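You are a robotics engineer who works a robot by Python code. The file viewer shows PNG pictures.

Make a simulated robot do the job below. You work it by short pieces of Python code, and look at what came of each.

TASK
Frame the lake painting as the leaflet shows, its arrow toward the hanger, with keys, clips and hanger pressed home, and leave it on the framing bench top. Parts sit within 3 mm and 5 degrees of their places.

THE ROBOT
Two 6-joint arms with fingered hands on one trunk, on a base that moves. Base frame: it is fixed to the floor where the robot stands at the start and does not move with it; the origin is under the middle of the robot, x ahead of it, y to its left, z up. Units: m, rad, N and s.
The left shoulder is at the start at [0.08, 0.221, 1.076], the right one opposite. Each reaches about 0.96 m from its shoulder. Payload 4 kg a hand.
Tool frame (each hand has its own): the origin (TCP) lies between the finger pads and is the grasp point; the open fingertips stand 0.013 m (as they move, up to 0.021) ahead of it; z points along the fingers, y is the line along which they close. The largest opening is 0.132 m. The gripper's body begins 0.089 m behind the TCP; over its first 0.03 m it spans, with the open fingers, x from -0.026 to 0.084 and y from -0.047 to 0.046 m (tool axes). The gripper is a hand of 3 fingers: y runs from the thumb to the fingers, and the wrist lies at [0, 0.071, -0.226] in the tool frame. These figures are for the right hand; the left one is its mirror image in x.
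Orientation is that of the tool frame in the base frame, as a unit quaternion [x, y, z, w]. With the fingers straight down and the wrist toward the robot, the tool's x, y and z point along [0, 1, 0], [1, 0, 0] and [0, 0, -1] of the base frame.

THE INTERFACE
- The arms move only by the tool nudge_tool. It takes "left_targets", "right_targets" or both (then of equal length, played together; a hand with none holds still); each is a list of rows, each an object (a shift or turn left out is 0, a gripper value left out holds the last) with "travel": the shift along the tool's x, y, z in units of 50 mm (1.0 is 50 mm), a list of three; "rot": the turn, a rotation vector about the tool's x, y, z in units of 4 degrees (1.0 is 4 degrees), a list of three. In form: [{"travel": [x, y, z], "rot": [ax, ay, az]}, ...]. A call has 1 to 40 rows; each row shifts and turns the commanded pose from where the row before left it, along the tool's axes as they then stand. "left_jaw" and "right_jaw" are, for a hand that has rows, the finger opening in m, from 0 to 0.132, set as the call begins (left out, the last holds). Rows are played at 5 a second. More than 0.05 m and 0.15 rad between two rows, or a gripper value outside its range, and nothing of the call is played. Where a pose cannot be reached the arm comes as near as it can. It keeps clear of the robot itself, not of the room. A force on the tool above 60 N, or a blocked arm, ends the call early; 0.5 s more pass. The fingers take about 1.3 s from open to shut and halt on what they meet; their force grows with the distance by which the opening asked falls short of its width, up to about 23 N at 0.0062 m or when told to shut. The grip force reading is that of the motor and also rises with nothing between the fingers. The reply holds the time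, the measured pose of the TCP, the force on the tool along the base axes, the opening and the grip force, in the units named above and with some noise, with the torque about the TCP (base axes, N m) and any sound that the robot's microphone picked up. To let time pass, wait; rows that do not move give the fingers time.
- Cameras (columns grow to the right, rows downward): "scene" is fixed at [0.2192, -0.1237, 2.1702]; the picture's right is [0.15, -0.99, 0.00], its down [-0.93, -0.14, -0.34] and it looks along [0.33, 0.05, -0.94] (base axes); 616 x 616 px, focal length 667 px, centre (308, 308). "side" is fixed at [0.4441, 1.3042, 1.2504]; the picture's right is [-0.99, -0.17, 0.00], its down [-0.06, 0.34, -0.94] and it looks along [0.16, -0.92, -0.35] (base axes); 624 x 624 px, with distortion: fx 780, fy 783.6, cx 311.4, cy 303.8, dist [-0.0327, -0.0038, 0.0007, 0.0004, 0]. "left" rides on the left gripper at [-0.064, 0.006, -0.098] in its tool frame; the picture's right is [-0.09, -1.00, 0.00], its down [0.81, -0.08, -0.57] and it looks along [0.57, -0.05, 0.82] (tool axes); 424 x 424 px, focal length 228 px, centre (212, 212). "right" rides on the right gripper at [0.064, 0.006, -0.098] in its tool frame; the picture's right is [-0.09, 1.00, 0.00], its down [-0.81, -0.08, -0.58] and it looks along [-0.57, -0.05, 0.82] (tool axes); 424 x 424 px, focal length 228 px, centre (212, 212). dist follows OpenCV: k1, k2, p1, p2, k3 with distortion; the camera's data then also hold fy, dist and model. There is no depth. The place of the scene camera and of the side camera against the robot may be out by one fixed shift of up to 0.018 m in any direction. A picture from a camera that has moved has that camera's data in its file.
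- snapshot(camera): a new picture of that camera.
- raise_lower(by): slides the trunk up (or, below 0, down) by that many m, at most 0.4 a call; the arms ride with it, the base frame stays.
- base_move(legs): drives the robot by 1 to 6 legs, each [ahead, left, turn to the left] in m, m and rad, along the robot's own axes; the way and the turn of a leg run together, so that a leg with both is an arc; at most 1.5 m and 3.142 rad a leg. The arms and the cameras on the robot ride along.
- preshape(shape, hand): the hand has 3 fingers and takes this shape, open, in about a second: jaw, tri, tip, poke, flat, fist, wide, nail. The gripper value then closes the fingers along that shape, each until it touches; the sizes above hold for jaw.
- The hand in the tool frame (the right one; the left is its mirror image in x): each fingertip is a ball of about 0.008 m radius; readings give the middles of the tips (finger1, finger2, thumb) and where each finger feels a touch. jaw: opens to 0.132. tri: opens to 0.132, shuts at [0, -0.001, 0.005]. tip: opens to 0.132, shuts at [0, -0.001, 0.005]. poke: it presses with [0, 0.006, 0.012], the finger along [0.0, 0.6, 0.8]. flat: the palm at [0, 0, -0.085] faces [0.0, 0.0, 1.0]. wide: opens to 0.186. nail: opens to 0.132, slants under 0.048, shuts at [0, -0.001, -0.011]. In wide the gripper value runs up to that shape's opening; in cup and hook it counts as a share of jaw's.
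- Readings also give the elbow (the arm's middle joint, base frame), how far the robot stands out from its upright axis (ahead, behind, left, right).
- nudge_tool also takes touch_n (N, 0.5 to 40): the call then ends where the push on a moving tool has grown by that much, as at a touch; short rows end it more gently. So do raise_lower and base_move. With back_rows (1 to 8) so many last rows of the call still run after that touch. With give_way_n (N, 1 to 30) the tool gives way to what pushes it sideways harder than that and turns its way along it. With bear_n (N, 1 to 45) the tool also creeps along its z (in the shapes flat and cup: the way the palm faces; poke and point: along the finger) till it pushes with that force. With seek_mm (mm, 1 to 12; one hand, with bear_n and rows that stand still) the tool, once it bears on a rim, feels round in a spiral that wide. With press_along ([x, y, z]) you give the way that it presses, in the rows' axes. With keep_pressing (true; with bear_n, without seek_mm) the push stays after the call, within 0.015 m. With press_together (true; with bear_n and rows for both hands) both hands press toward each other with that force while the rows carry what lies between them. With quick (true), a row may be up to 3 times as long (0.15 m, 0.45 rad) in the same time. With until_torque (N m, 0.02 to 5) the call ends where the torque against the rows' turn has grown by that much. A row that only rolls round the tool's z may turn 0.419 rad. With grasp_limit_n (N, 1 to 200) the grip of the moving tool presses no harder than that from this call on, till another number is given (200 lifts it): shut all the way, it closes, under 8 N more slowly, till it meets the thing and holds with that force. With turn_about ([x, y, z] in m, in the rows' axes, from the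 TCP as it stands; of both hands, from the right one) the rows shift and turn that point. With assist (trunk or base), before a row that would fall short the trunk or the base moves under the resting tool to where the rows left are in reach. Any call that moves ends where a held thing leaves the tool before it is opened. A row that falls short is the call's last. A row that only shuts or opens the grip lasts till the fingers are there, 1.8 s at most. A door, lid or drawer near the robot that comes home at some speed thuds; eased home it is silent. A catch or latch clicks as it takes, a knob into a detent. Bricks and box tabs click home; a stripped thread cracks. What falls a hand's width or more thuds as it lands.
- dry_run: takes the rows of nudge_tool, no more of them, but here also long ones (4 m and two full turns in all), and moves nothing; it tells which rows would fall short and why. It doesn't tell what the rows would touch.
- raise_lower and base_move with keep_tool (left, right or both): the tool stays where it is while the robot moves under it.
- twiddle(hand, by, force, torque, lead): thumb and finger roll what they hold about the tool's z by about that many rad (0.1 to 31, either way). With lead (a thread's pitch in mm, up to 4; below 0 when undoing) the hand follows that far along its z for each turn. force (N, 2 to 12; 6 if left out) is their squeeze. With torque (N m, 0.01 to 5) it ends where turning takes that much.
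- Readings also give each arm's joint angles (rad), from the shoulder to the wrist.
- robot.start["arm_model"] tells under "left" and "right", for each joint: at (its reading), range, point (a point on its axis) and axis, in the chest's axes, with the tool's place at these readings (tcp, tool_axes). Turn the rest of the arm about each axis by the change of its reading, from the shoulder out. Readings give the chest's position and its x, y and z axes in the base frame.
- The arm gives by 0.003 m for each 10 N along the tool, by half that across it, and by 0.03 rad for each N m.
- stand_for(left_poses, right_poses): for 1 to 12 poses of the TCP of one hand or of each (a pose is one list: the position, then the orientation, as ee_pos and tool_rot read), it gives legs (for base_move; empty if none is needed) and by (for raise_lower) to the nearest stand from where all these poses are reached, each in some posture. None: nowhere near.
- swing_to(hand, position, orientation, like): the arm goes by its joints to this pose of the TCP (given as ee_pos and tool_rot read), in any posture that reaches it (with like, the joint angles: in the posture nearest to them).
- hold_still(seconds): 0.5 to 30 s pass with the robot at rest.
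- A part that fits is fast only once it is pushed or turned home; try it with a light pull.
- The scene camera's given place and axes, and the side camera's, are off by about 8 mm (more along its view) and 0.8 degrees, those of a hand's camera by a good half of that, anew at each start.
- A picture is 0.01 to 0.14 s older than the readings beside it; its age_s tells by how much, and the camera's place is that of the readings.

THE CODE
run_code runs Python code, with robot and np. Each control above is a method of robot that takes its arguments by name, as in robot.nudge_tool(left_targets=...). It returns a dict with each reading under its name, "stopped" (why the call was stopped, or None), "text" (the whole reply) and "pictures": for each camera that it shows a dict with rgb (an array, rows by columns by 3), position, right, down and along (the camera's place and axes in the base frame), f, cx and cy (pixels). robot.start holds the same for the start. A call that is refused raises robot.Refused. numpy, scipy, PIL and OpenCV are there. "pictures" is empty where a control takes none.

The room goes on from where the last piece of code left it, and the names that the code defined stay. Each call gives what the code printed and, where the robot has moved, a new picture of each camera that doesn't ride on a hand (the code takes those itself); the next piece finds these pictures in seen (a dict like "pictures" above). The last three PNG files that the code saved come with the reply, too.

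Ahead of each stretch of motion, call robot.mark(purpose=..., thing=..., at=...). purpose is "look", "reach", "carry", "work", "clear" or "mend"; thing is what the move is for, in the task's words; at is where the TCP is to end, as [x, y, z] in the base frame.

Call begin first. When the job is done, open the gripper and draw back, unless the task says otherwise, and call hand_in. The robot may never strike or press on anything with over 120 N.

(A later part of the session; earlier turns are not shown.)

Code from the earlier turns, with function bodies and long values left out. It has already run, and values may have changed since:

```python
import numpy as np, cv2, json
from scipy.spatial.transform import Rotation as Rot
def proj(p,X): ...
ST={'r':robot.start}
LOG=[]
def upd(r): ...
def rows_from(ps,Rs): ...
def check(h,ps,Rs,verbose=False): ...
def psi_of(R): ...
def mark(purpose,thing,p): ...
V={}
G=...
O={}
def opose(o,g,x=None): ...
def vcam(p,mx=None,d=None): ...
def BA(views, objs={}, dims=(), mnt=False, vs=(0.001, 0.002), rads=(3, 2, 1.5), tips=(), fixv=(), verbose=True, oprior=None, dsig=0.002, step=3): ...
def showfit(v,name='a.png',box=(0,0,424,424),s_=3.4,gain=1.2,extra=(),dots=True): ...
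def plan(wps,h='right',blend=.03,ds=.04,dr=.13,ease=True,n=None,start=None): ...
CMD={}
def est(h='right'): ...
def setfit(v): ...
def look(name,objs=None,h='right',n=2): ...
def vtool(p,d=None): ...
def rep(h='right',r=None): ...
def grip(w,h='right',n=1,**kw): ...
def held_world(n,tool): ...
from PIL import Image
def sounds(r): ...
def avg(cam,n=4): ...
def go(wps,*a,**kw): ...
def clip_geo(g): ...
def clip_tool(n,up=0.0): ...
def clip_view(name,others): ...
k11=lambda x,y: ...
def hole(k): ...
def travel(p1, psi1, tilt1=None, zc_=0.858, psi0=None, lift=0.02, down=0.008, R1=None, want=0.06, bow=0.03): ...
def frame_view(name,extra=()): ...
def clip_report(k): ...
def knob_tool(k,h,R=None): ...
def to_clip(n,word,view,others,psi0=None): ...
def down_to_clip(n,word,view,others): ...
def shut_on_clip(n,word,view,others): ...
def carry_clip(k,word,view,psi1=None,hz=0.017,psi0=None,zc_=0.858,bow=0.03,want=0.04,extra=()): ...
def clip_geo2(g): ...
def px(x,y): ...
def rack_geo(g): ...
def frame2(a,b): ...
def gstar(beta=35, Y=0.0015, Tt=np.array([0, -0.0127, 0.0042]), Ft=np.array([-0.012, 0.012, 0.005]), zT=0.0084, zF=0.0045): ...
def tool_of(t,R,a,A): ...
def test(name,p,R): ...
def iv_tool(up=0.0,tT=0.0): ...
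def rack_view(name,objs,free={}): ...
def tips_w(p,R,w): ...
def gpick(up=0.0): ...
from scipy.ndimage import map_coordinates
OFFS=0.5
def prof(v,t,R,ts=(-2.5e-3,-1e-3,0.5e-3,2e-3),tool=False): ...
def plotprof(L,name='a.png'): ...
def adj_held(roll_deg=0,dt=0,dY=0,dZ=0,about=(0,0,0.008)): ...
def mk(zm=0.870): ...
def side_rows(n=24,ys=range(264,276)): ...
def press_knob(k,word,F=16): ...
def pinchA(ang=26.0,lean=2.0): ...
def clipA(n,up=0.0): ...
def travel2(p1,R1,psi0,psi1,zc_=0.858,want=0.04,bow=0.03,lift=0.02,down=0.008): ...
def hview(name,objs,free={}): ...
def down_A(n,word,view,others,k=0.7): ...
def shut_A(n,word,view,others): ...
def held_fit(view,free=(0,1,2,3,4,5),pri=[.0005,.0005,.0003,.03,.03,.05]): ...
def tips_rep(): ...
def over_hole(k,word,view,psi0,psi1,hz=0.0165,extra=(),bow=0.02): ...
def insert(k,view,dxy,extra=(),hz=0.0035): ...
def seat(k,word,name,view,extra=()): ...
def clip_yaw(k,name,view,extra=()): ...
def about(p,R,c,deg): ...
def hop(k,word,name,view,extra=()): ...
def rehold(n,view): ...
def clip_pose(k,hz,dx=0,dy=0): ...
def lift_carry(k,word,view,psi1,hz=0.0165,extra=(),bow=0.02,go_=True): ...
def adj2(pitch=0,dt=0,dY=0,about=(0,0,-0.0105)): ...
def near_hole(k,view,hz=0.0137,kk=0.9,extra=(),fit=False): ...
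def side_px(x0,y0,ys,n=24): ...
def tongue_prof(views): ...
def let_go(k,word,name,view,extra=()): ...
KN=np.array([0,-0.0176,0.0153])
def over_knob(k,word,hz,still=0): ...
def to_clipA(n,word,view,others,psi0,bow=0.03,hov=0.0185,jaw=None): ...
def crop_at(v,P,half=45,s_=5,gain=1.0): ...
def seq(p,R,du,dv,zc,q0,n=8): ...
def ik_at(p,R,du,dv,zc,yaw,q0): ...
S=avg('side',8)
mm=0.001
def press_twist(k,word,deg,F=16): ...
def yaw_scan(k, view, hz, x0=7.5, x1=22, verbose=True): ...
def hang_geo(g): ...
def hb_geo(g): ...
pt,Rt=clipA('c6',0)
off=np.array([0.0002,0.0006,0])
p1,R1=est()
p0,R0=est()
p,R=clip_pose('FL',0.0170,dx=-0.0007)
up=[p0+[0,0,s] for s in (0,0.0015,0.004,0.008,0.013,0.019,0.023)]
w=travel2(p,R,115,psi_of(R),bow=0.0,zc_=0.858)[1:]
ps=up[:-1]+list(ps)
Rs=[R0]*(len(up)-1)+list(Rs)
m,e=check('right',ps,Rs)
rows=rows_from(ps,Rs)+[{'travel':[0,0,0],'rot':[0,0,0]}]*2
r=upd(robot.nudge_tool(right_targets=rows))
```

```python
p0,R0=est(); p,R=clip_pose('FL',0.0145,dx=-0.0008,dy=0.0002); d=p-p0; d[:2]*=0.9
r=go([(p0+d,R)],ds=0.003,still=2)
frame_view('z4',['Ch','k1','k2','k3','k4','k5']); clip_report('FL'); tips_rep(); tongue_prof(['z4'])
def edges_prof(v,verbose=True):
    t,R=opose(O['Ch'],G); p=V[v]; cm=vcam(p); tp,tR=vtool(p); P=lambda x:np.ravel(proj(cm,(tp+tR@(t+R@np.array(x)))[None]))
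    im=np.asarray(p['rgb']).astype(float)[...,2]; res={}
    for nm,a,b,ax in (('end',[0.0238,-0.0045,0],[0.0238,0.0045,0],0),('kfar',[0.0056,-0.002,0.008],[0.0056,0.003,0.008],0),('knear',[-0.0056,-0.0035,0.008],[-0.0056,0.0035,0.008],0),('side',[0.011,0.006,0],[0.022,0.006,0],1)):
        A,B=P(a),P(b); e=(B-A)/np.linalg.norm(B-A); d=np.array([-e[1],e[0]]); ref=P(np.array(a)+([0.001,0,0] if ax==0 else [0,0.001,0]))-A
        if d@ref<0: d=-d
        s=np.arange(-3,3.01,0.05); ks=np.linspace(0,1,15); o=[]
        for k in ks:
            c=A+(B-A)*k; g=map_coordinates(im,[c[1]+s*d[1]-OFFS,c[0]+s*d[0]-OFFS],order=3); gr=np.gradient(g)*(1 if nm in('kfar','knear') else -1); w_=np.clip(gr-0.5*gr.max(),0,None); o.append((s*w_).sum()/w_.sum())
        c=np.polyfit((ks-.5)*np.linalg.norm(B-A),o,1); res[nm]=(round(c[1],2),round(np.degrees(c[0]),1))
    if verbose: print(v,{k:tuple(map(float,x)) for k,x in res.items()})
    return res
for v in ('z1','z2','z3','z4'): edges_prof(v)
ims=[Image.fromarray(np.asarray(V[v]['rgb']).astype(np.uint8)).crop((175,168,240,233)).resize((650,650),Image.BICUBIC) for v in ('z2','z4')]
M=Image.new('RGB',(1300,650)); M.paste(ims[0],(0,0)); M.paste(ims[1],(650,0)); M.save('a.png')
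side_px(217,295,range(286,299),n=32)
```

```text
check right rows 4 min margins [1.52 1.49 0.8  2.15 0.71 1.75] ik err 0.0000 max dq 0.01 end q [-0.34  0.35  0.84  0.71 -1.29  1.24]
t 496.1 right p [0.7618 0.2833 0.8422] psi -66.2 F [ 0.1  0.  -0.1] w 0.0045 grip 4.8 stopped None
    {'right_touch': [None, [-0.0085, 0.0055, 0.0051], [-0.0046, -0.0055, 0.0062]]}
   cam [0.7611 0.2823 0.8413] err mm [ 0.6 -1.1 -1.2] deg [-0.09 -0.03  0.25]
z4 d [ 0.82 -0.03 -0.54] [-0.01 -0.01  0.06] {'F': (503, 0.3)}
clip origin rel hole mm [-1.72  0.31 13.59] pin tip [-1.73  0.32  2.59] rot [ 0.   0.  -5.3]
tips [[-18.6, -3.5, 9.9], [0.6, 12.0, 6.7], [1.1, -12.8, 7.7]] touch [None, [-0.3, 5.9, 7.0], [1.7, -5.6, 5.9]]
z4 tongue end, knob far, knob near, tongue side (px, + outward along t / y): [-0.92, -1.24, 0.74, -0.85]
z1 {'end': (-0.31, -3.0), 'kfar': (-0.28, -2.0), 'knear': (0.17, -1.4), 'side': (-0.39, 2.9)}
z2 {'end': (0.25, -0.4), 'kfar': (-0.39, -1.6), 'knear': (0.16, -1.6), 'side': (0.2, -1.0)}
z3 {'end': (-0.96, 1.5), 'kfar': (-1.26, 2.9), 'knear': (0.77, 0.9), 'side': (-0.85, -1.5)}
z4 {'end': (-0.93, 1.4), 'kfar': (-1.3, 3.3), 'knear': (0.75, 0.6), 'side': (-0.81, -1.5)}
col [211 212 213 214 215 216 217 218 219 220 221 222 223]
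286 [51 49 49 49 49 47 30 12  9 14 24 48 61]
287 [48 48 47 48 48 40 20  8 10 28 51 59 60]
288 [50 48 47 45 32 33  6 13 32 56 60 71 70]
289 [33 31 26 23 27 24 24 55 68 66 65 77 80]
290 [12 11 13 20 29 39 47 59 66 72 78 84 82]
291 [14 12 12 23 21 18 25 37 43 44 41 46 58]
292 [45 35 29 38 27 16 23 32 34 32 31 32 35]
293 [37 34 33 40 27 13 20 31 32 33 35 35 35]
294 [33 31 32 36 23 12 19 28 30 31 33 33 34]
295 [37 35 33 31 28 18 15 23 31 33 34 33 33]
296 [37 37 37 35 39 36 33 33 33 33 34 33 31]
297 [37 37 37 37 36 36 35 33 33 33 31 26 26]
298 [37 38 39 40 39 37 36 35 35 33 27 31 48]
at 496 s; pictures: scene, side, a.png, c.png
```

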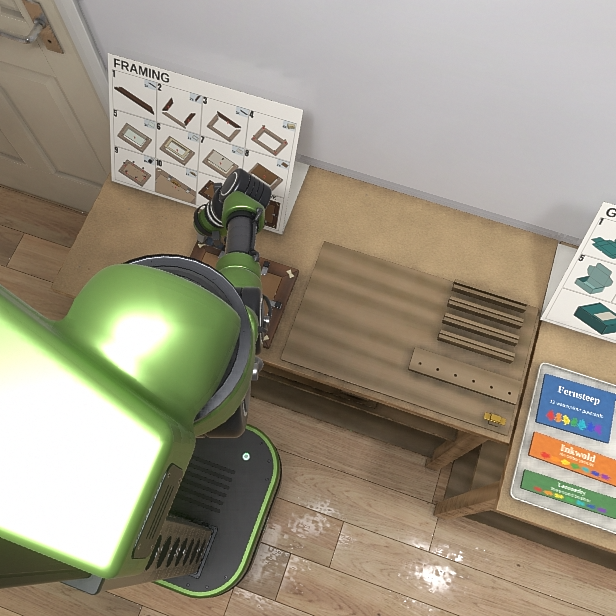

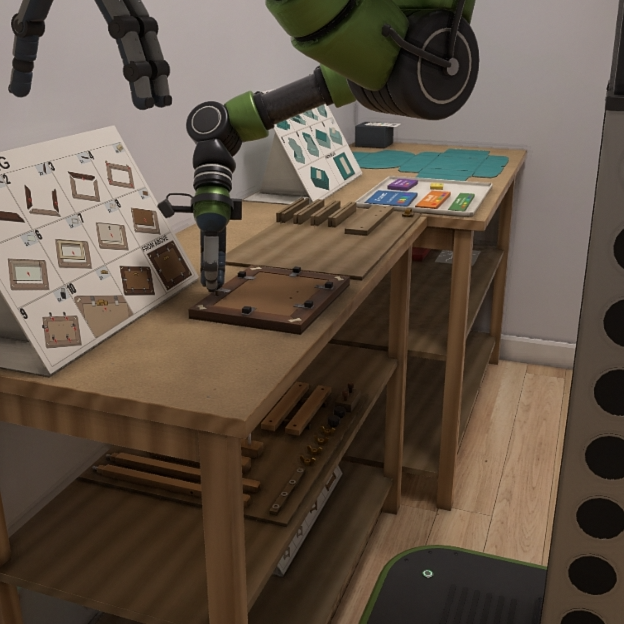

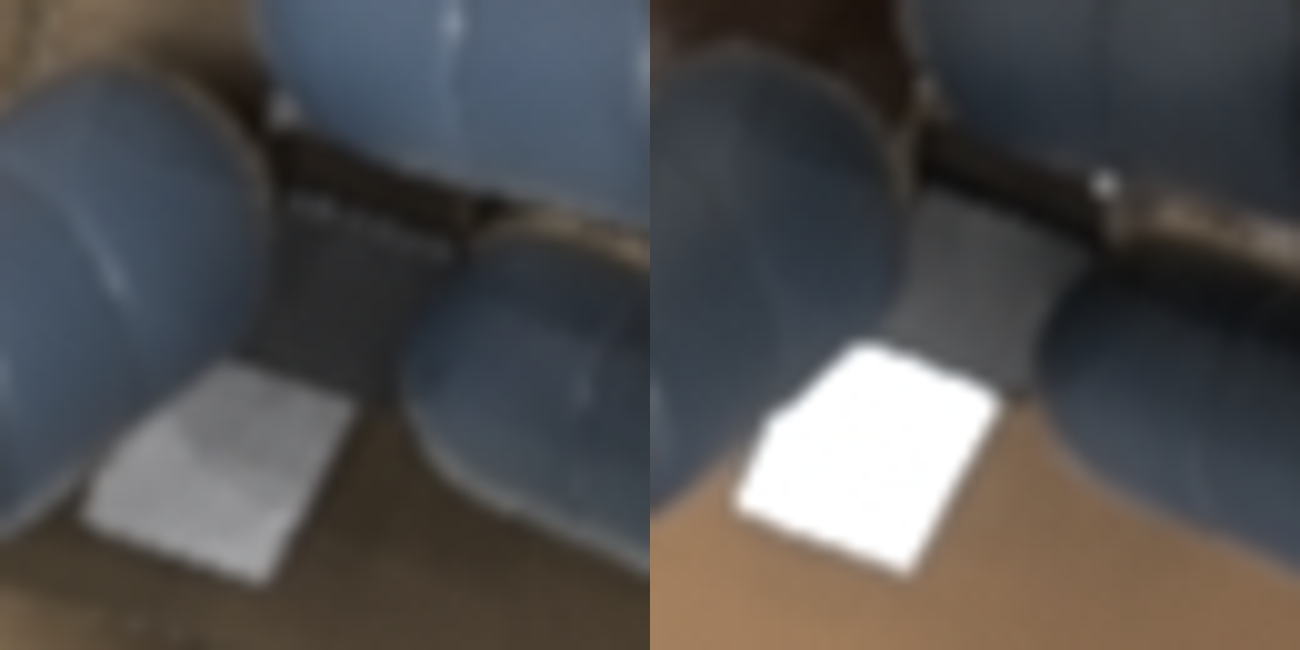

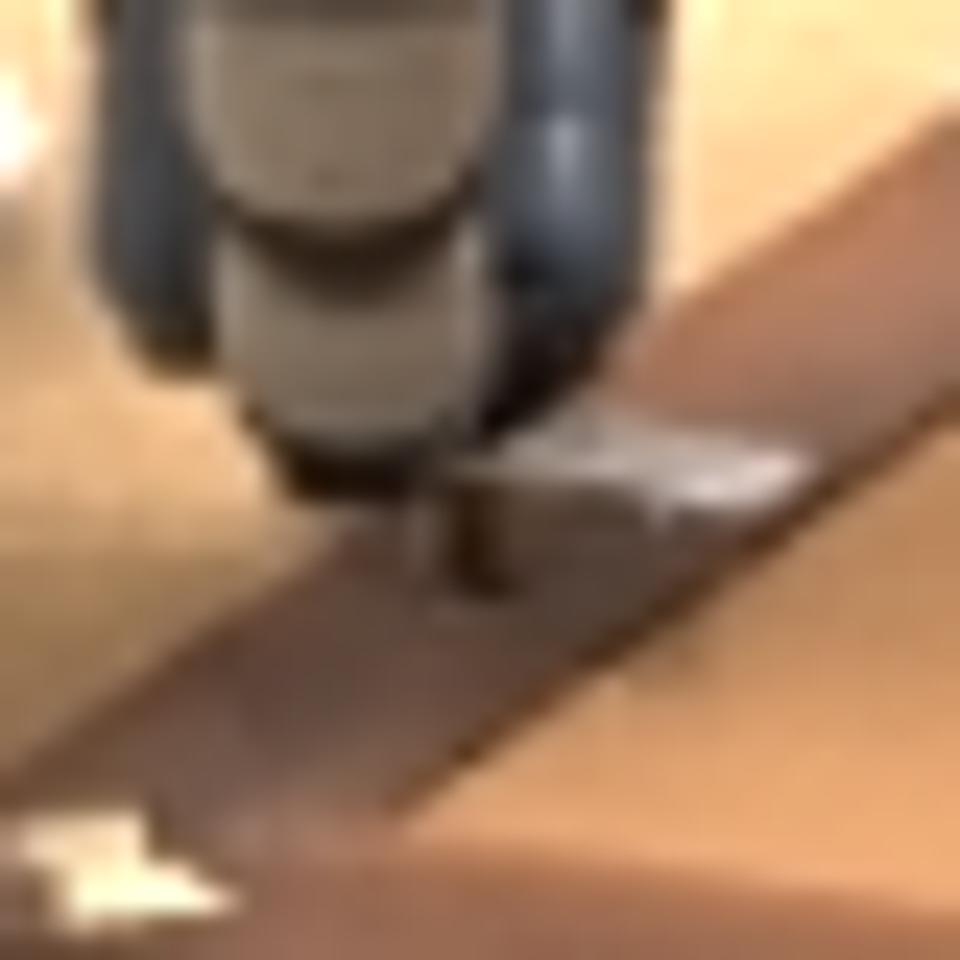

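```python
im=np.asarray(S['rgb']).astype(float).mean(2); print(np.arange(212,222)); 
for y in range(293,298): print(y,np.round(im[y,212:222]).astype(int))
mark('carry','clip 6 into its hole in the far rail',clip_pose('FL',0.0045)[0])
insert('FL','z5',(-1.25,0.85),extra=['k1','k2','k3','k4','k5'],hz=0.0042); tongue_prof(['z5'])
```

```text
[212 213 214 215 216 217 218 219 220 221]
293 [71 72 72 71 71 70 69 68 67 66]
294 [71 72 72 67 61 58 62 66 65 65]
295 [72 70 70 62 40 33 50 63 63 61]
296 [71 68 68 70 60 57 61 61 60 59]
297 [69 67 66 65 63 63 61 60 58 57]
t 498.0 right p [0.7617 0.2837 0.8402] psi -66.2 F [0.6 0.6 0.4] w 0.0045 grip 4.8 stopped stopped in row 7 (right hand): the force on the tool changed by as much as was asked; the commanded pose now lies on the row's line, as far along as the tool got
    {'right_touch': [None, [-0.0088, 0.0053, 0.0046], [-0.0048, -0.0046, 0.0046]], 'stopped in row 7 (right hand)': "the force on the tool changed by as much as was asked; the commanded pose now lies on the row's line, as far along as the tool got"}
[]
z5 d [ 0.34  0.75 -0.19] [-0.01 -0.02  0.05] {'F': (501, 0.3)}
clip origin rel hole mm [-0.67 -0.57 11.8 ] pin tip [-0.67 -0.54  0.8 ] rot [ 0.2 -0.  -5.2]
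tips [[-18.6, -3.5, 9.9], [0.6, 12.0, 6.7], [0.5, -12.4, 8.0]] touch [None, [0.1, 5.9, 7.5], [1.5, -4.7, 7.5]]
z5 tongue end, knob far, knob near, tongue side (px, + outward along t / y): [0.7, -0.86, 0.98, -0.78]
at 498 s; pictures: scene, side, a.png
```

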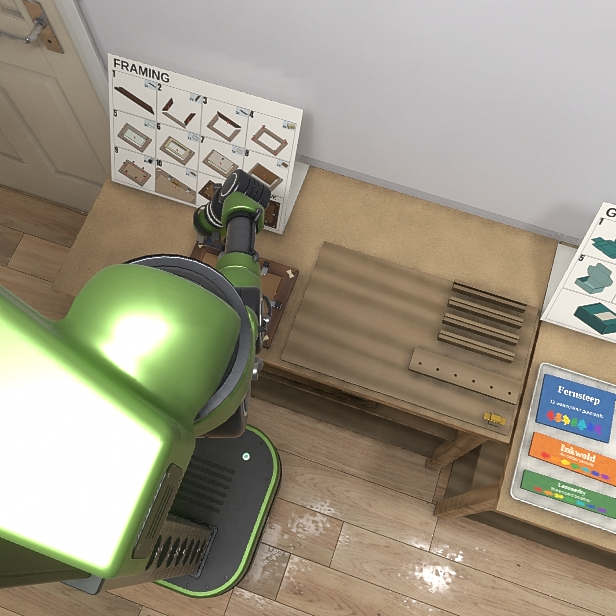

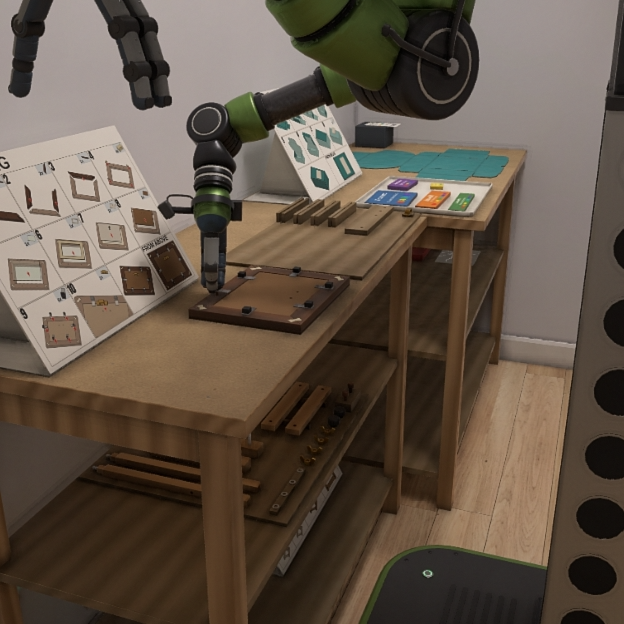

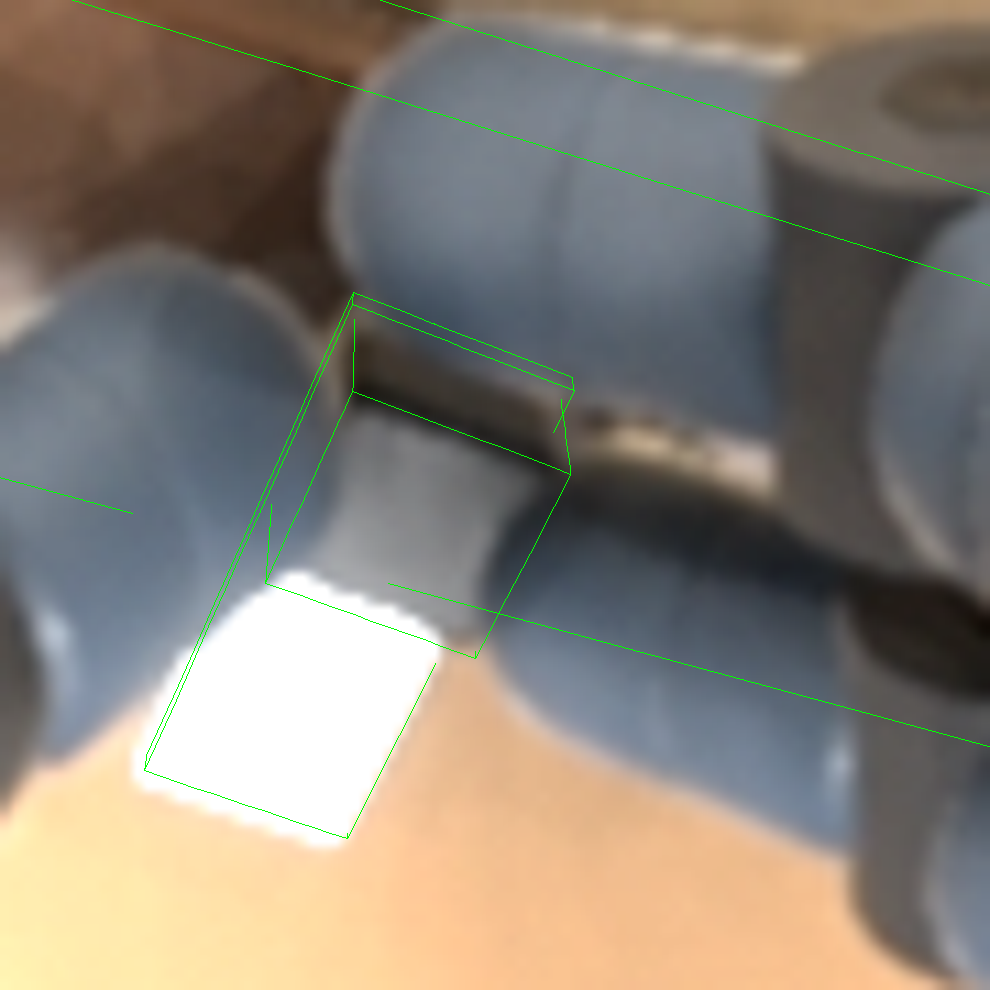

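```python
side_px(217,295,range(288,299),n=32)
look('z5b',['F'],n=6); V['z5b']['base']=vtool(V['z5']); edges_prof('z5'); edges_prof('z5b'); edges_prof('z4')
print([np.asarray(V[v]['rgb'])[240:250,200:210].mean().round() for v in ('z4','z5','z5b')], ST['r']['right_torque'],ST['r']['right_wrist_force'])
ims=[Image.fromarray(np.asarray(V[v]['rgb']).astype(np.uint8)).crop((175,168,240,233)).resize((650,650),Image.BICUBIC) for v in ('z4','z5b')]
M=Image.new('RGB',(1300,650)); M.paste(ims[0],(0,0)); M.paste(ims[1],(650,0)); M.save('a.png')
```

```text
col [211 212 213 214 215 216 217 218 219 220 221 222 223]
288 [46 45 44 44 45 39 36 10  8 16 45 60 59]
289 [46 44 43 40 36 28 14 13 28 51 68 66 71]
290 [30 30 26 23 23 29 26 44 67 73 75 71 82]
291 [11 11 10 13 24 31 38 49 56 61 61 72 80]
292 [11 12  9 12 21 14 18 32 36 39 38 42 46]
293 [30 25 23 28 29 13 14 28 32 33 32 32 32]
294 [33 31 30 30 28 13 13 24 31 30 31 32 32]
295 [34 31 30 30 32 20 21 27 31 30 32 32 32]
296 [37 35 34 33 36 34 36 34 33 33 33 32 28]
297 [38 38 37 36 37 38 37 35 33 33 31 26 25]
298 [38 39 39 40 41 38 36 34 33 31 24 29 44]
z5 {'end': (0.71, -0.0), 'kfar': (-0.86, 2.1), 'knear': (0.97, -0.2), 'side': (-0.74, -0.6)}
z5b {'end': (0.64, 0.0), 'kfar': (-0.8, 1.9), 'knear': (0.96, -0.3), 'side': (-0.8, -0.6)}
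z4 {'end': (-0.93, 1.4), 'kfar': (-1.3, 3.3), 'knear': (0.75, 0.6), 'side': (-0.81, -1.5)}
[np.float64(119.0), np.float64(121.0), np.float64(114.0)] [0.04, 0.01, 0.05] [0.7, 0.5, 0.4]
at 498 s; pictures: c.png, a.png
```

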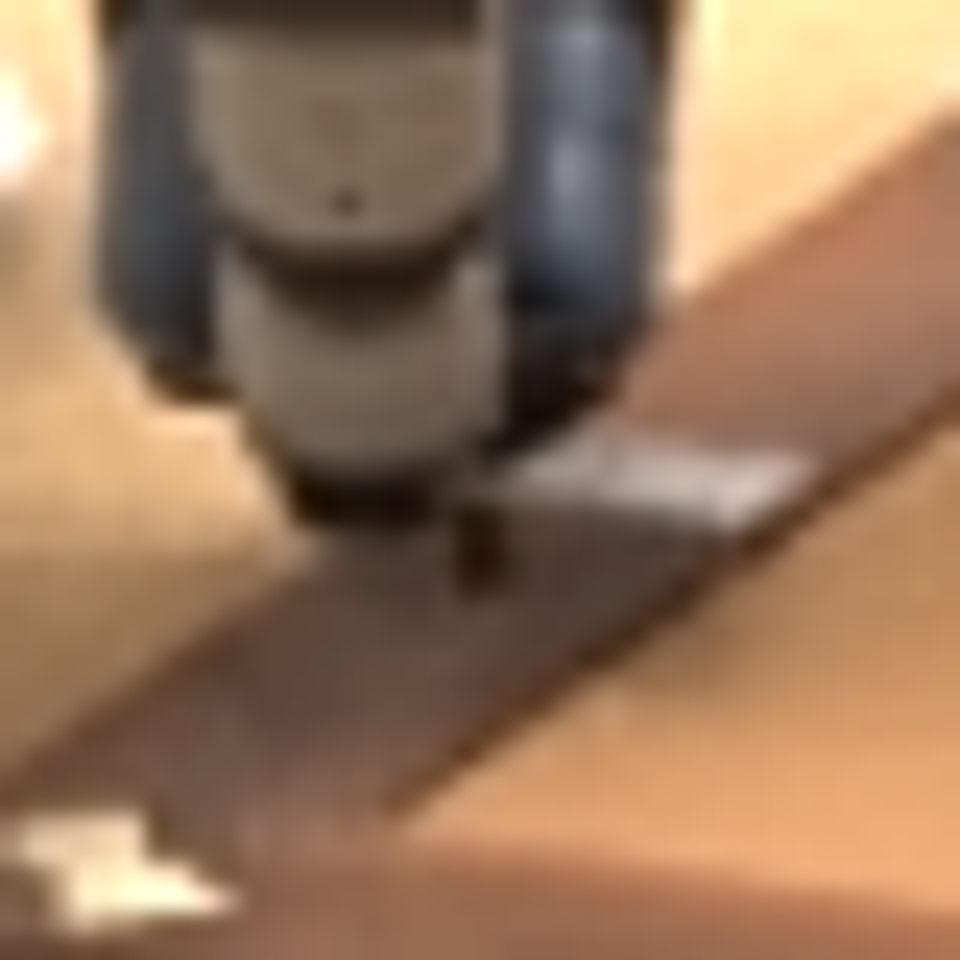

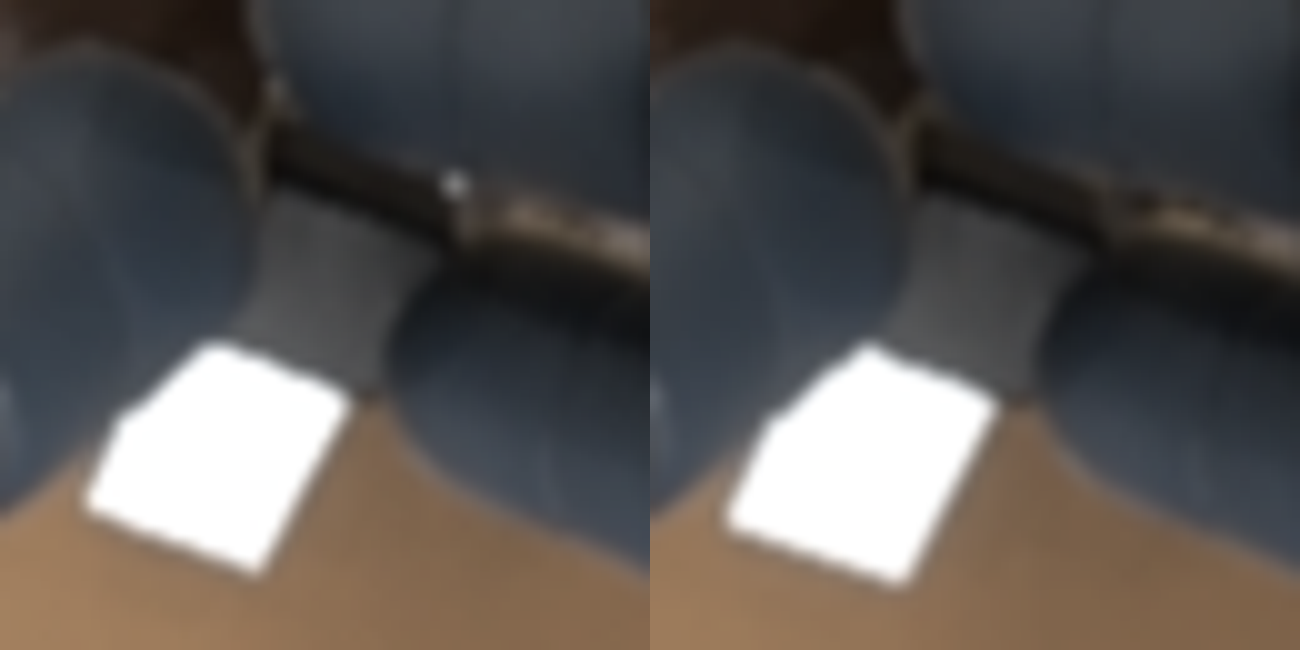

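```python
S2=avg('side',40); im=np.asarray(S2['rgb']).astype(float)[...,2]
Hh=hole('FL'); c=np.ravel(proj(S2,Hh[0][None])); sh=np.array([216.7,295.0])-c; print(sh)
def sideprof(k,x,y,hs,sh=sh):
    P,Rh,psi=hole(k); X=P+(np.c_[np.full_like(hs,x),np.full_like(hs,y),hs]/1000)@Rh.T; uv=proj(S2,X)+sh
    return map_coordinates(im,[uv[:,1],uv[:,0]],order=3)
hs=np.arange(4,18,0.1); t,Rc=held_world('Ch',est()); P,Rh,_=hole('FL')
for x in (8,11,14,17,20):
    y=(Rh.T@(t+Rc@np.array([x/1000,-0.006,0])-P))[1]*1000
    g=sideprof('FL',x,y,hs); gr=np.gradient(g); w_=np.clip(gr-0.5*gr.max(),0,None); print('FL x',x,'y %.1f'%y,'near edge height %.2f'%((hs*w_).sum()/w_.sum()))
hs=np.arange(-4,7,0.1)
for k,yy in (('FR',-6),('NL',6),('NR',6)):
    o=[]
    for x in (9,11,17,20):
        g=sideprof(k,x,yy,hs); gr=np.gradient(g); w_=np.clip(gr-0.5*gr.max(),0,None); o.append(round(float((hs*w_).sum()/w_.sum()),2))
    print(k,o)
Image.fromarray(np.clip(np.asarray(S2['rgb']).astype(float)*1.8,0,255).astype(np.uint8)).crop((200,265,265,305)).resize((1300,800),Image.BICUBIC).save('c.png')
```

```text
[-4.9722 -0.966 ]
FL x 8 y -7.3 near edge height 10.06
FL x 11 y -7.5 near edge height 10.37
FL x 14 y -7.8 near edge height 10.25
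FL x 17 y -8.1 near edge height 10.67
FL x 20 y -8.4 near edge height 10.60
FR [1.87, 1.46, 1.9, 2.24]
NL [1.6, 1.41, -0.6, 1.87]
NR [1.27, 1.11, 5.31, 1.93]
at 498 s; pictures: c.png
```

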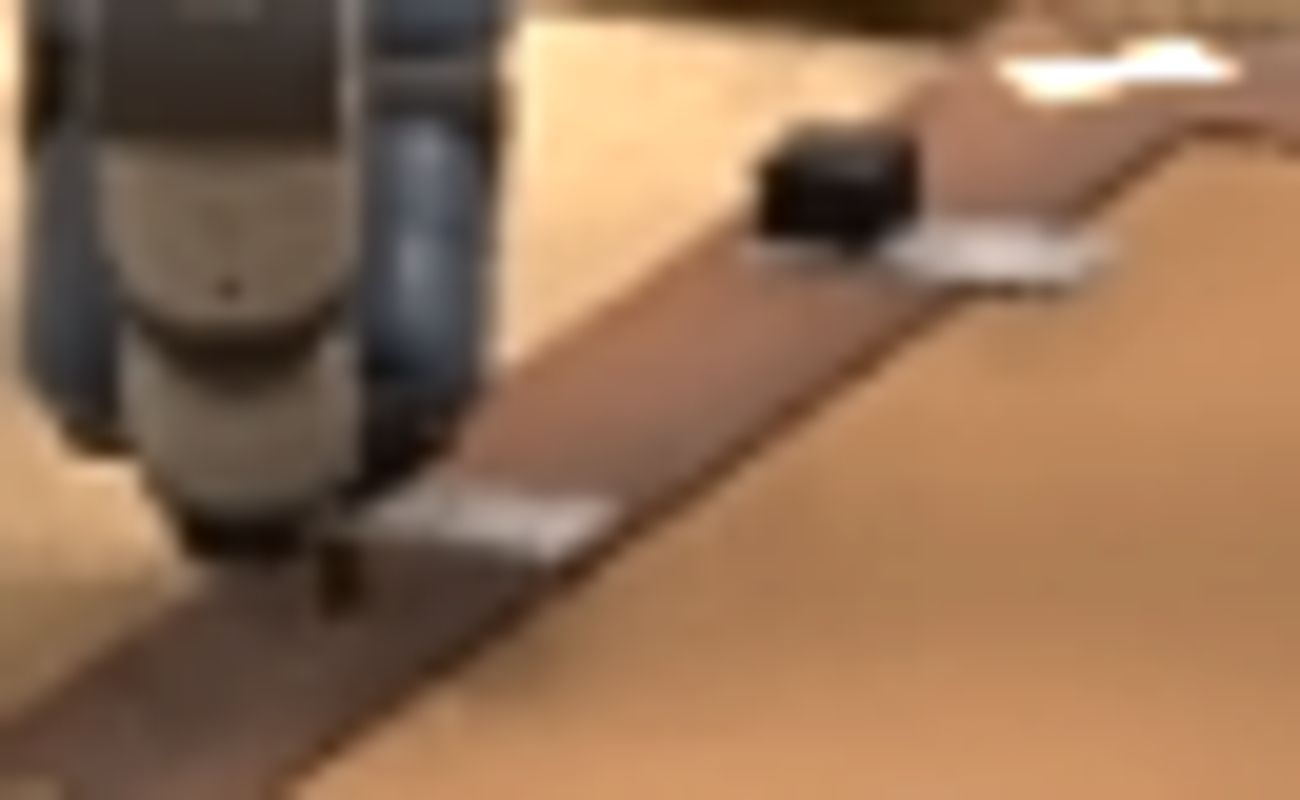

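```python
xs=np.arange(19,30,0.05)
def endprof(k,y,h,slope=0):
    P,Rh,psi=hole(k); X=P+(np.c_[xs,np.full_like(xs,y),h+slope*(xs-20)]/1000)@Rh.T; uv=proj(S2,X)+sh
    g=map_coordinates(im,[uv[:,1],uv[:,0]],order=3); gr=-np.gradient(g); w_=np.clip(gr-0.5*gr.max(),0,None); return round(float((xs*w_).sum()/w_.sum()),2)
print('FL',[endprof('FL',-2.7+y,10.5,0.046) for y in (-3,0,3)])
print('FR',[endprof('FR',0.4+y,1.6) for y in (-3,0,3)])
print(np.ravel(proj(S2,hole('FR')[0][None]))+sh)
g=np.asarray(S2['rgb']).astype(float).mean(2)
for y in range(272,279): print(y,np.round(g[y,235:249]).astype(int))
P,Rh,_=hole('FR'); print([ (np.ravel(proj(S2,(P+Rh@np.array([a,b,0.005]))[None]))+sh).round(2) for a,b in ((-0.0056,-0.0056),(0.0056,0.0056))])
```

```text
FL [24.57, 24.46, 24.64]
FR [23.31, 23.35, 23.42]
[241.2705 277.3292]
272 [114 115 108  77  44  38  40  40  40  35  29  70  73  72]
273 [116 116  83  24  16  23  29  35  37  22  19  68  71  69]
274 [113 116  87  18   7  11  11  12  14  13  17  64  67  66]
275 [107  92  62  11   7  10  10   9   9  12  21  66  66  63]
276 [81 63 48 15 11 11 11  8 10 31 56 85 88 90]
277 [ 62  63  72  62  56  47  38  22  31  65  88  94  97 108]
278 [63 64 66 60 54 49 47 46 50 55 69 82 91 95]
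[array([236.93, 275.21]), array([245.43, 274.  ])]
at 498 s; pictures: none, as the robot has not moved
```

```python
rgb=np.asarray(S2['rgb']).astype(float); lin=(rgb/255)**2.2
q=lin[...,2]-0.42*lin[...,0]
def colsum(c0,c1,r0,r1):
    A=q[r0:r1,c0:c1]; return A
np.set_printoptions(linewidth=200)
A=colsum(218,235,288,295)*1000; print(np.arange(218,235)); print(A.round().astype(int))
B_=colsum(243,260,274,282)*1000; print(np.arange(243,260)); print(B_.round().astype(int))
for k,y,h in (('FL',-2.8,10.5),('FR',0.4,1.5)):
    P,Rh,_=hole(k); print(k,[(np.ravel(proj(S2,(P+Rh@np.array([23.8,y+b,h])/1000)[None]))+sh).round(2) for b in (-6,0,6)])
```

```text
[218 219 220 221 222 223 224 225 226 227 228 229 230 231 232 233 234]
[[  0   0  -1   1   0  -4  -6  -7  -6  -6  -6  -5  -4  -6  -5  -5  -6]
 [ -1   1   7  14   8   9   6   5   1   0   1   0  -2  -4  -6  -8 -10]
 [  4  18  22  22  18  25  29  29  28  24  27  21   5  -6  -8 -10 -14]
 [  5   8  11  11  19  26  32  37  36  44  38  12  -4  -8 -12 -15 -18]
 [ -1  -1   0   1   2   4   5  10  14  23   5  -5  -8 -12 -16 -19 -21]
 [ -2  -1  -1  -1  -1  -1  -1   0  -1  -2  -5  -8 -12 -16 -19 -22 -23]
 [ -2  -1  -1  -1  -1  -1  -1  -2  -4  -6  -8 -12 -15 -18 -20 -21 -21]]
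[243 244 245 246 247 248 249 250 251 252 253 254 255 256 257 258 259]
[[  0   0  -2  -2  -8 -11 -11  -9  -7  -7  -7 -10 -12 -18 -20 -25 -28]
 [  0   0  -1   5  -2  -4  -4  -3  -4  -5  -8 -11 -15 -20 -25 -29 -29]
 [  0   2  10  27  24  24  25  24  21   8   1   0 -10 -20 -27 -29 -31]
 [  1  18  38  42  44  59  62  62  56  40  32  18  -1 -18 -27 -29 -29]
 [  2   5  14  24  33  38  48  45  44  35  29   4 -10 -21 -27 -29 -31]
 [ -3  -3  -2  -2  -5  -7  -6  -7  -5  -5  -5 -11 -18 -26 -28 -31 -32]
 [ -8  -8  -9 -10 -12 -13 -14 -14 -13 -15 -16 -21 -24 -29 -31 -32 -33]
 [-11 -12 -13 -16 -19 -22 -23 -23 -23 -23 -26 -27 -29 -31 -32 -32 -32]]
FL [array([227.27, 292.33]), array([228.86, 291.16]), array([230.45, 290.  ])]
FR [array([252.4 , 278.98]), array([253.79, 277.94]), array([255.18, 276.91])]
at 498 s; pictures: none, as the robot has not moved
```

```python
p0,R0=est(); ps=[p0]+[p0+np.array([0,0.2*min(1,z/2),-z])*mm for z in (0.6,1.3,2.1,3.0,4.0,5.2,6.4)]
r=upd(robot.nudge_tool(right_targets=rows_from(ps,[R0]*len(ps))+[{'travel':[0,0,0],'rot':[0,0,0]}],touch_n=2.6)); rep(); print(sounds(r))
frame_view('z6',['Ch','k1','k2','k3','k4','k5']); clip_report('FL'); tips_rep(); edges_prof('z6')
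showfit('z6','a.png',box=(170,150,260,240),s_=11,gain=1.1,dots=False)
```

```text
t 499.8 right p [0.7603 0.2841 0.8336] psi -66.2 F [ 0.3 -0.8  0.6] w 0.0047 grip 4.6 stopped None
    {'right_touch': [None, [-0.0088, 0.0065, 0.005], [-0.0038, -0.0048, 0.0053]]}
[]
z6 d [ 0.88 -0.01 -0.66] [0.01 0.03 0.05] {'F': (484, 0.27)}
clip origin rel hole mm [ 0.03 -0.61  4.84] pin tip [ 0.03 -0.59 -6.16] rot [ 0.1  0.  -5.2]
tips [[-18.6, -3.5, 9.9], [-0.1, 13.4, 7.3], [0.5, -12.4, 8.0]] touch [None, [-0.5, 6.9, 7.2], [0.7, -5.4, 6.8]]
z6 {'end': (-1.81, 1.3), 'kfar': (-1.76, 1.2), 'knear': (0.35, -0.4), 'side': (-0.74, -2.3)}
at 500 s; pictures: scene, side, a.png
```

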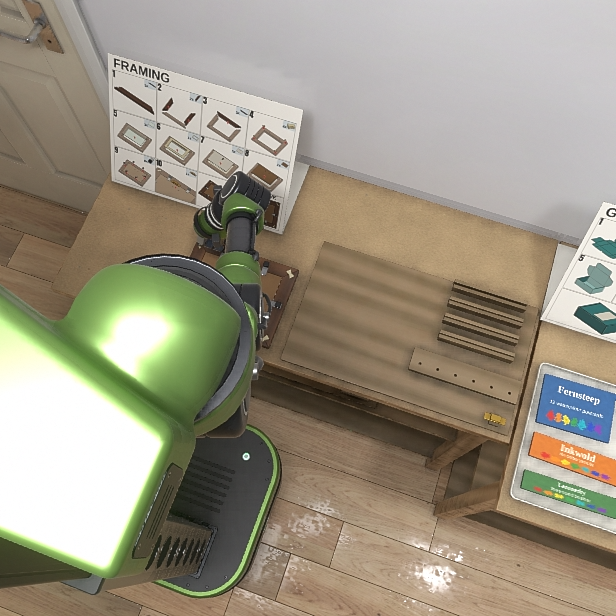

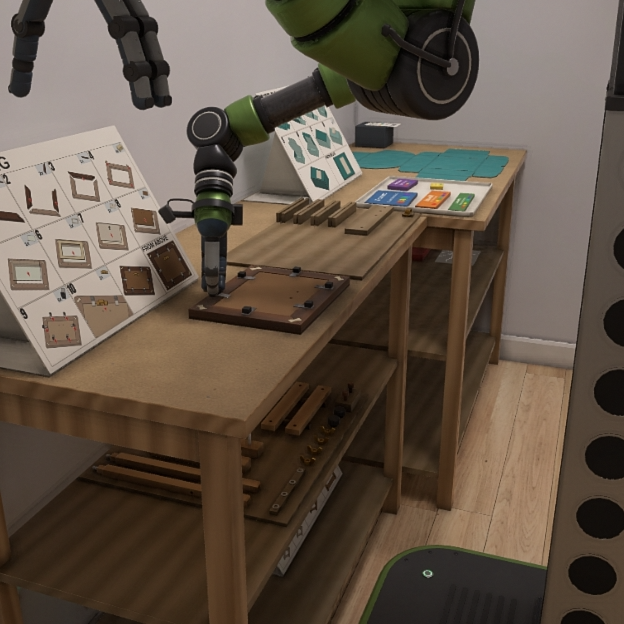

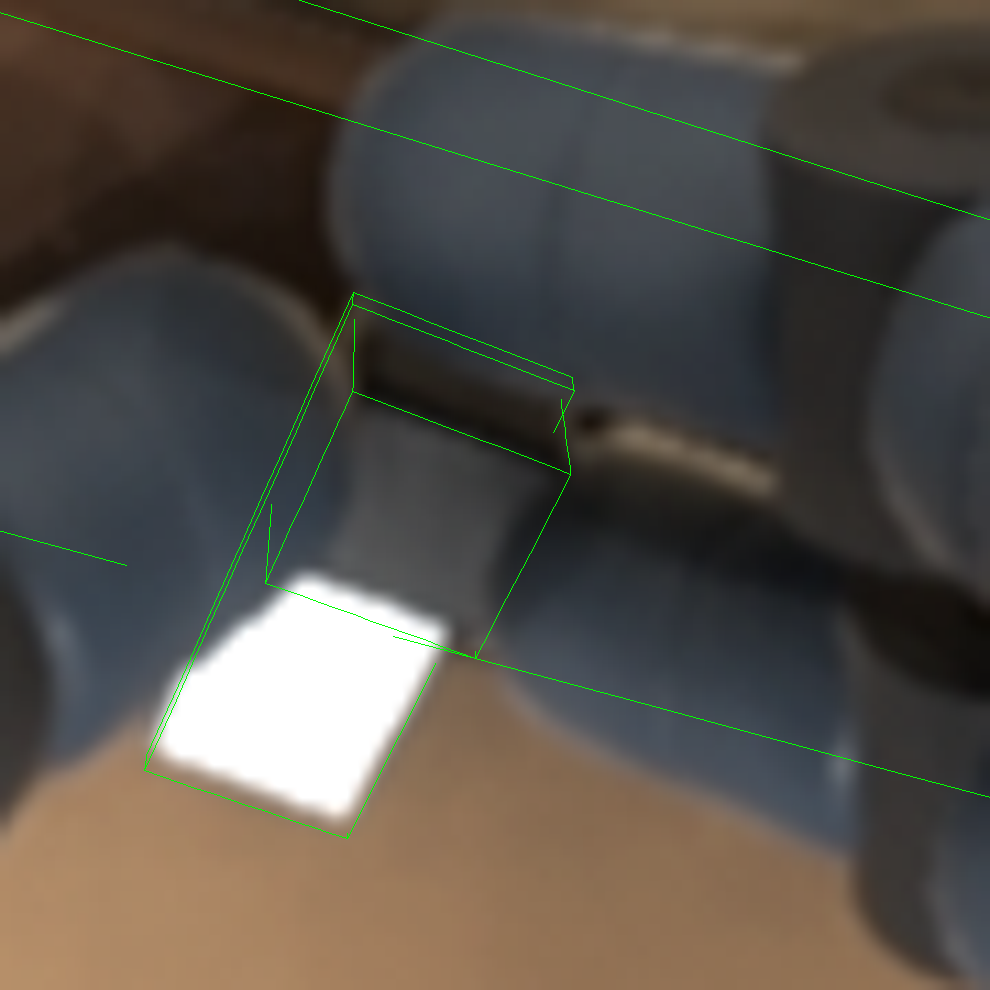

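```python
y=let_go('FL','clip 6','k6','z7',['k1','k3','k5'])
grip(0.0145,n=1); y=clip_yaw('FL','k6','z8',['k1','k3','k5']); yaw_scan('FL','z8',2.9)
```

```text
t 501.1 right p [0.7602 0.2841 0.8336] psi -66.2 F [0.1 0.  0. ] w 0.0094 grip 0.0 stopped None
   tips [[0.012, 0.0125, 0.0058], [-0.0118, 0.0127, 0.0052], [0.0001, -0.0139, 0.004]]
z7 d [ 0.43 -0.07 -0.37] [-0.    0.02  0.02] {'F': (493, 0.27)}
yaw 0.1 offset [ 0.27 -0.04]
t 501.6 right p [0.7602 0.2841 0.8336] psi -66.2 F [-0.2 -0.1 -0.1] w 0.0128 grip 0.0 stopped None
   tips [[0.0121, 0.0153, 0.0054], [-0.0124, 0.0147, 0.0065], [-0.0003, -0.0165, 0.0039]]
z8 d [ 0.45 -0.01 -0.33] [-0.01  0.02  0.01] {'F': (517, 0.27)}
yaw 0.1 offset [ 0.1  -0.11]
FL z8 edge slope deg, mean x, mean y, n {1: (np.float64(0.4), 16.1, 6.23, 16)}
at 502 s; pictures: scene, side, a.png
```

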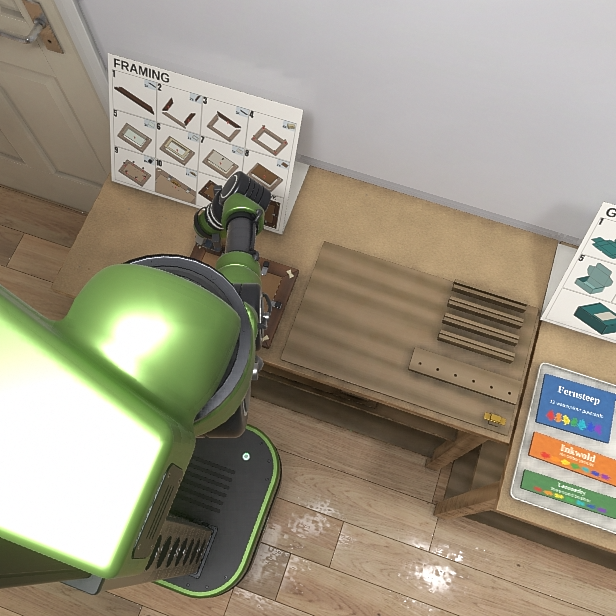

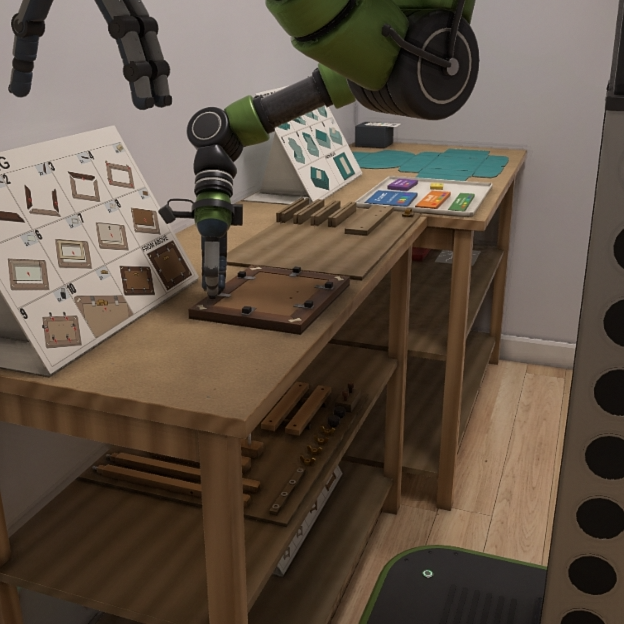

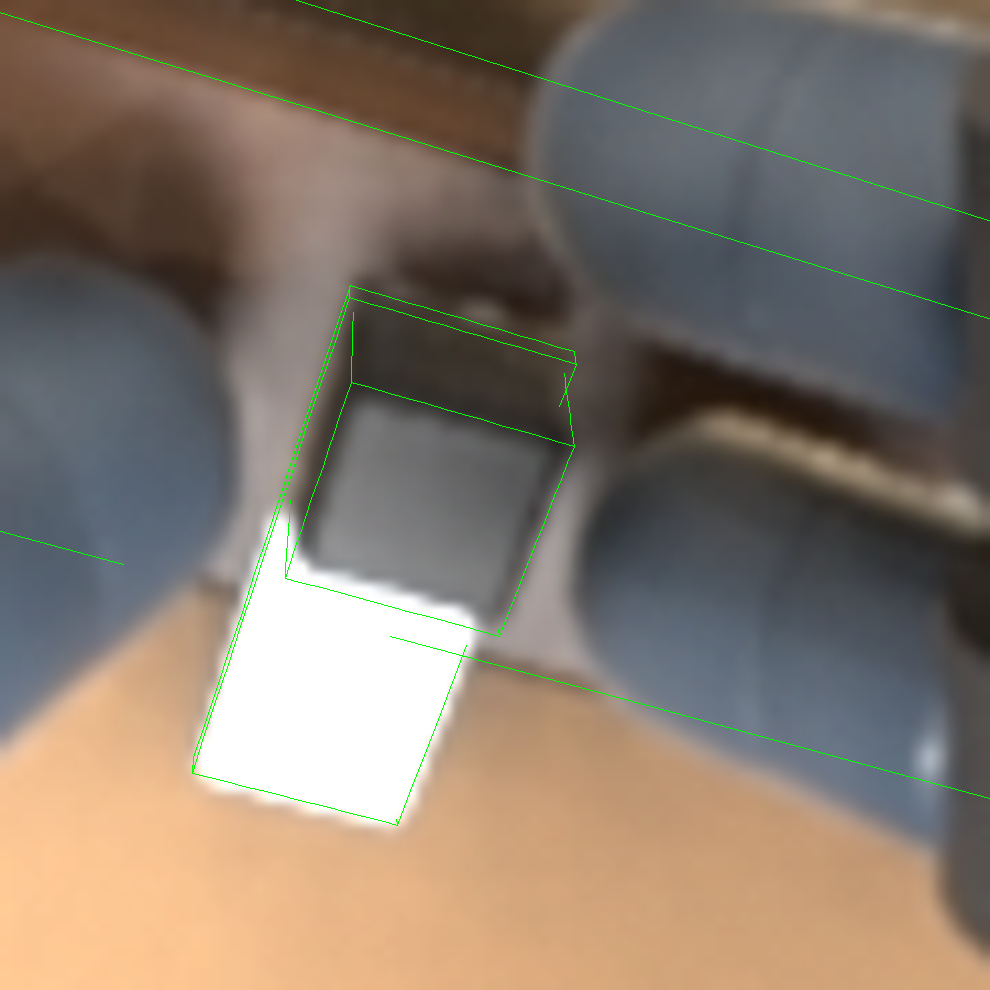

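```python
hop('FL','clip 6','k6','z9',['k1','k3','k5'])
p,R=est(); o=(p+R@KN-hole('FL')[0])*1000
if np.hypot(o[0],o[1])<2.0:
    r=press_knob('FL','clip 6')
    frame_view('z10',['k1','k3','k5']); p,R=est(); print('nail',np.round((p+R@KN-hole('FL')[0])*1000,1))
    O['k6']['x'][2]=hole('FL')[0][2]+0.0015
    showfit('z10','a.png',s_=2.4,extra=['k6'],dots=False)
```

```text
check right rows 7 min margins [1.52 1.48 0.74 2.14 0.67 1.75] ik err 0.0000 max dq 0.04 end q [-0.31  0.33  0.89  0.7  -1.33  1.23]
t 503.5 right p [0.7622 0.2657 0.8478] psi -66.2 F [-0.1  0.1  1. ] w 0.0133 grip 0.2 stopped None
[]
z9 d [0.12 0.37 0.16] [-0.03 -0.02  0.02] {'F': (540, 0.23)}
nail [ 0.   0.4 15. ]
nail offset [ 0.   0.4 15. ]
check right rows 10 min margins [1.56 1.48 0.73 2.15 0.68 1.77] ik err 0.0000 max dq 0.01 end q [-0.31  0.37  0.77  0.71 -1.27  1.17]
t 505.7 right p [0.7629 0.2645 0.8414] psi -65.9 F [-1.3 -1.9  4.6] w 0.0142 grip 0.0 stopped stopped in row 8 (right hand): the force on the tool changed by as much as was asked; the commanded pose now lies on the row's line, as far along as the tool got
    {'right_touch': [None, None, [-0.0052, -0.0168, 0.0136]], 'heard': 'snap', 'stopped in row 8 (right hand)': "the force on the tool changed by as much as was asked; the commanded pose now lies on the row's line, as far along as the tool got"}
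   cam [0.7617 0.2645 0.8396] err mm [ 0.4 -0.2 12.4] deg [0.59 0.46 0.04]
['heard: snap']
z10 d [-0.2   1.11  0.25] [-0.02 -0.01  0.05] {'F': (538, 0.3)}
nail [0.4 1.  9.4]
at 506 s; pictures: scene, side, a.png
```

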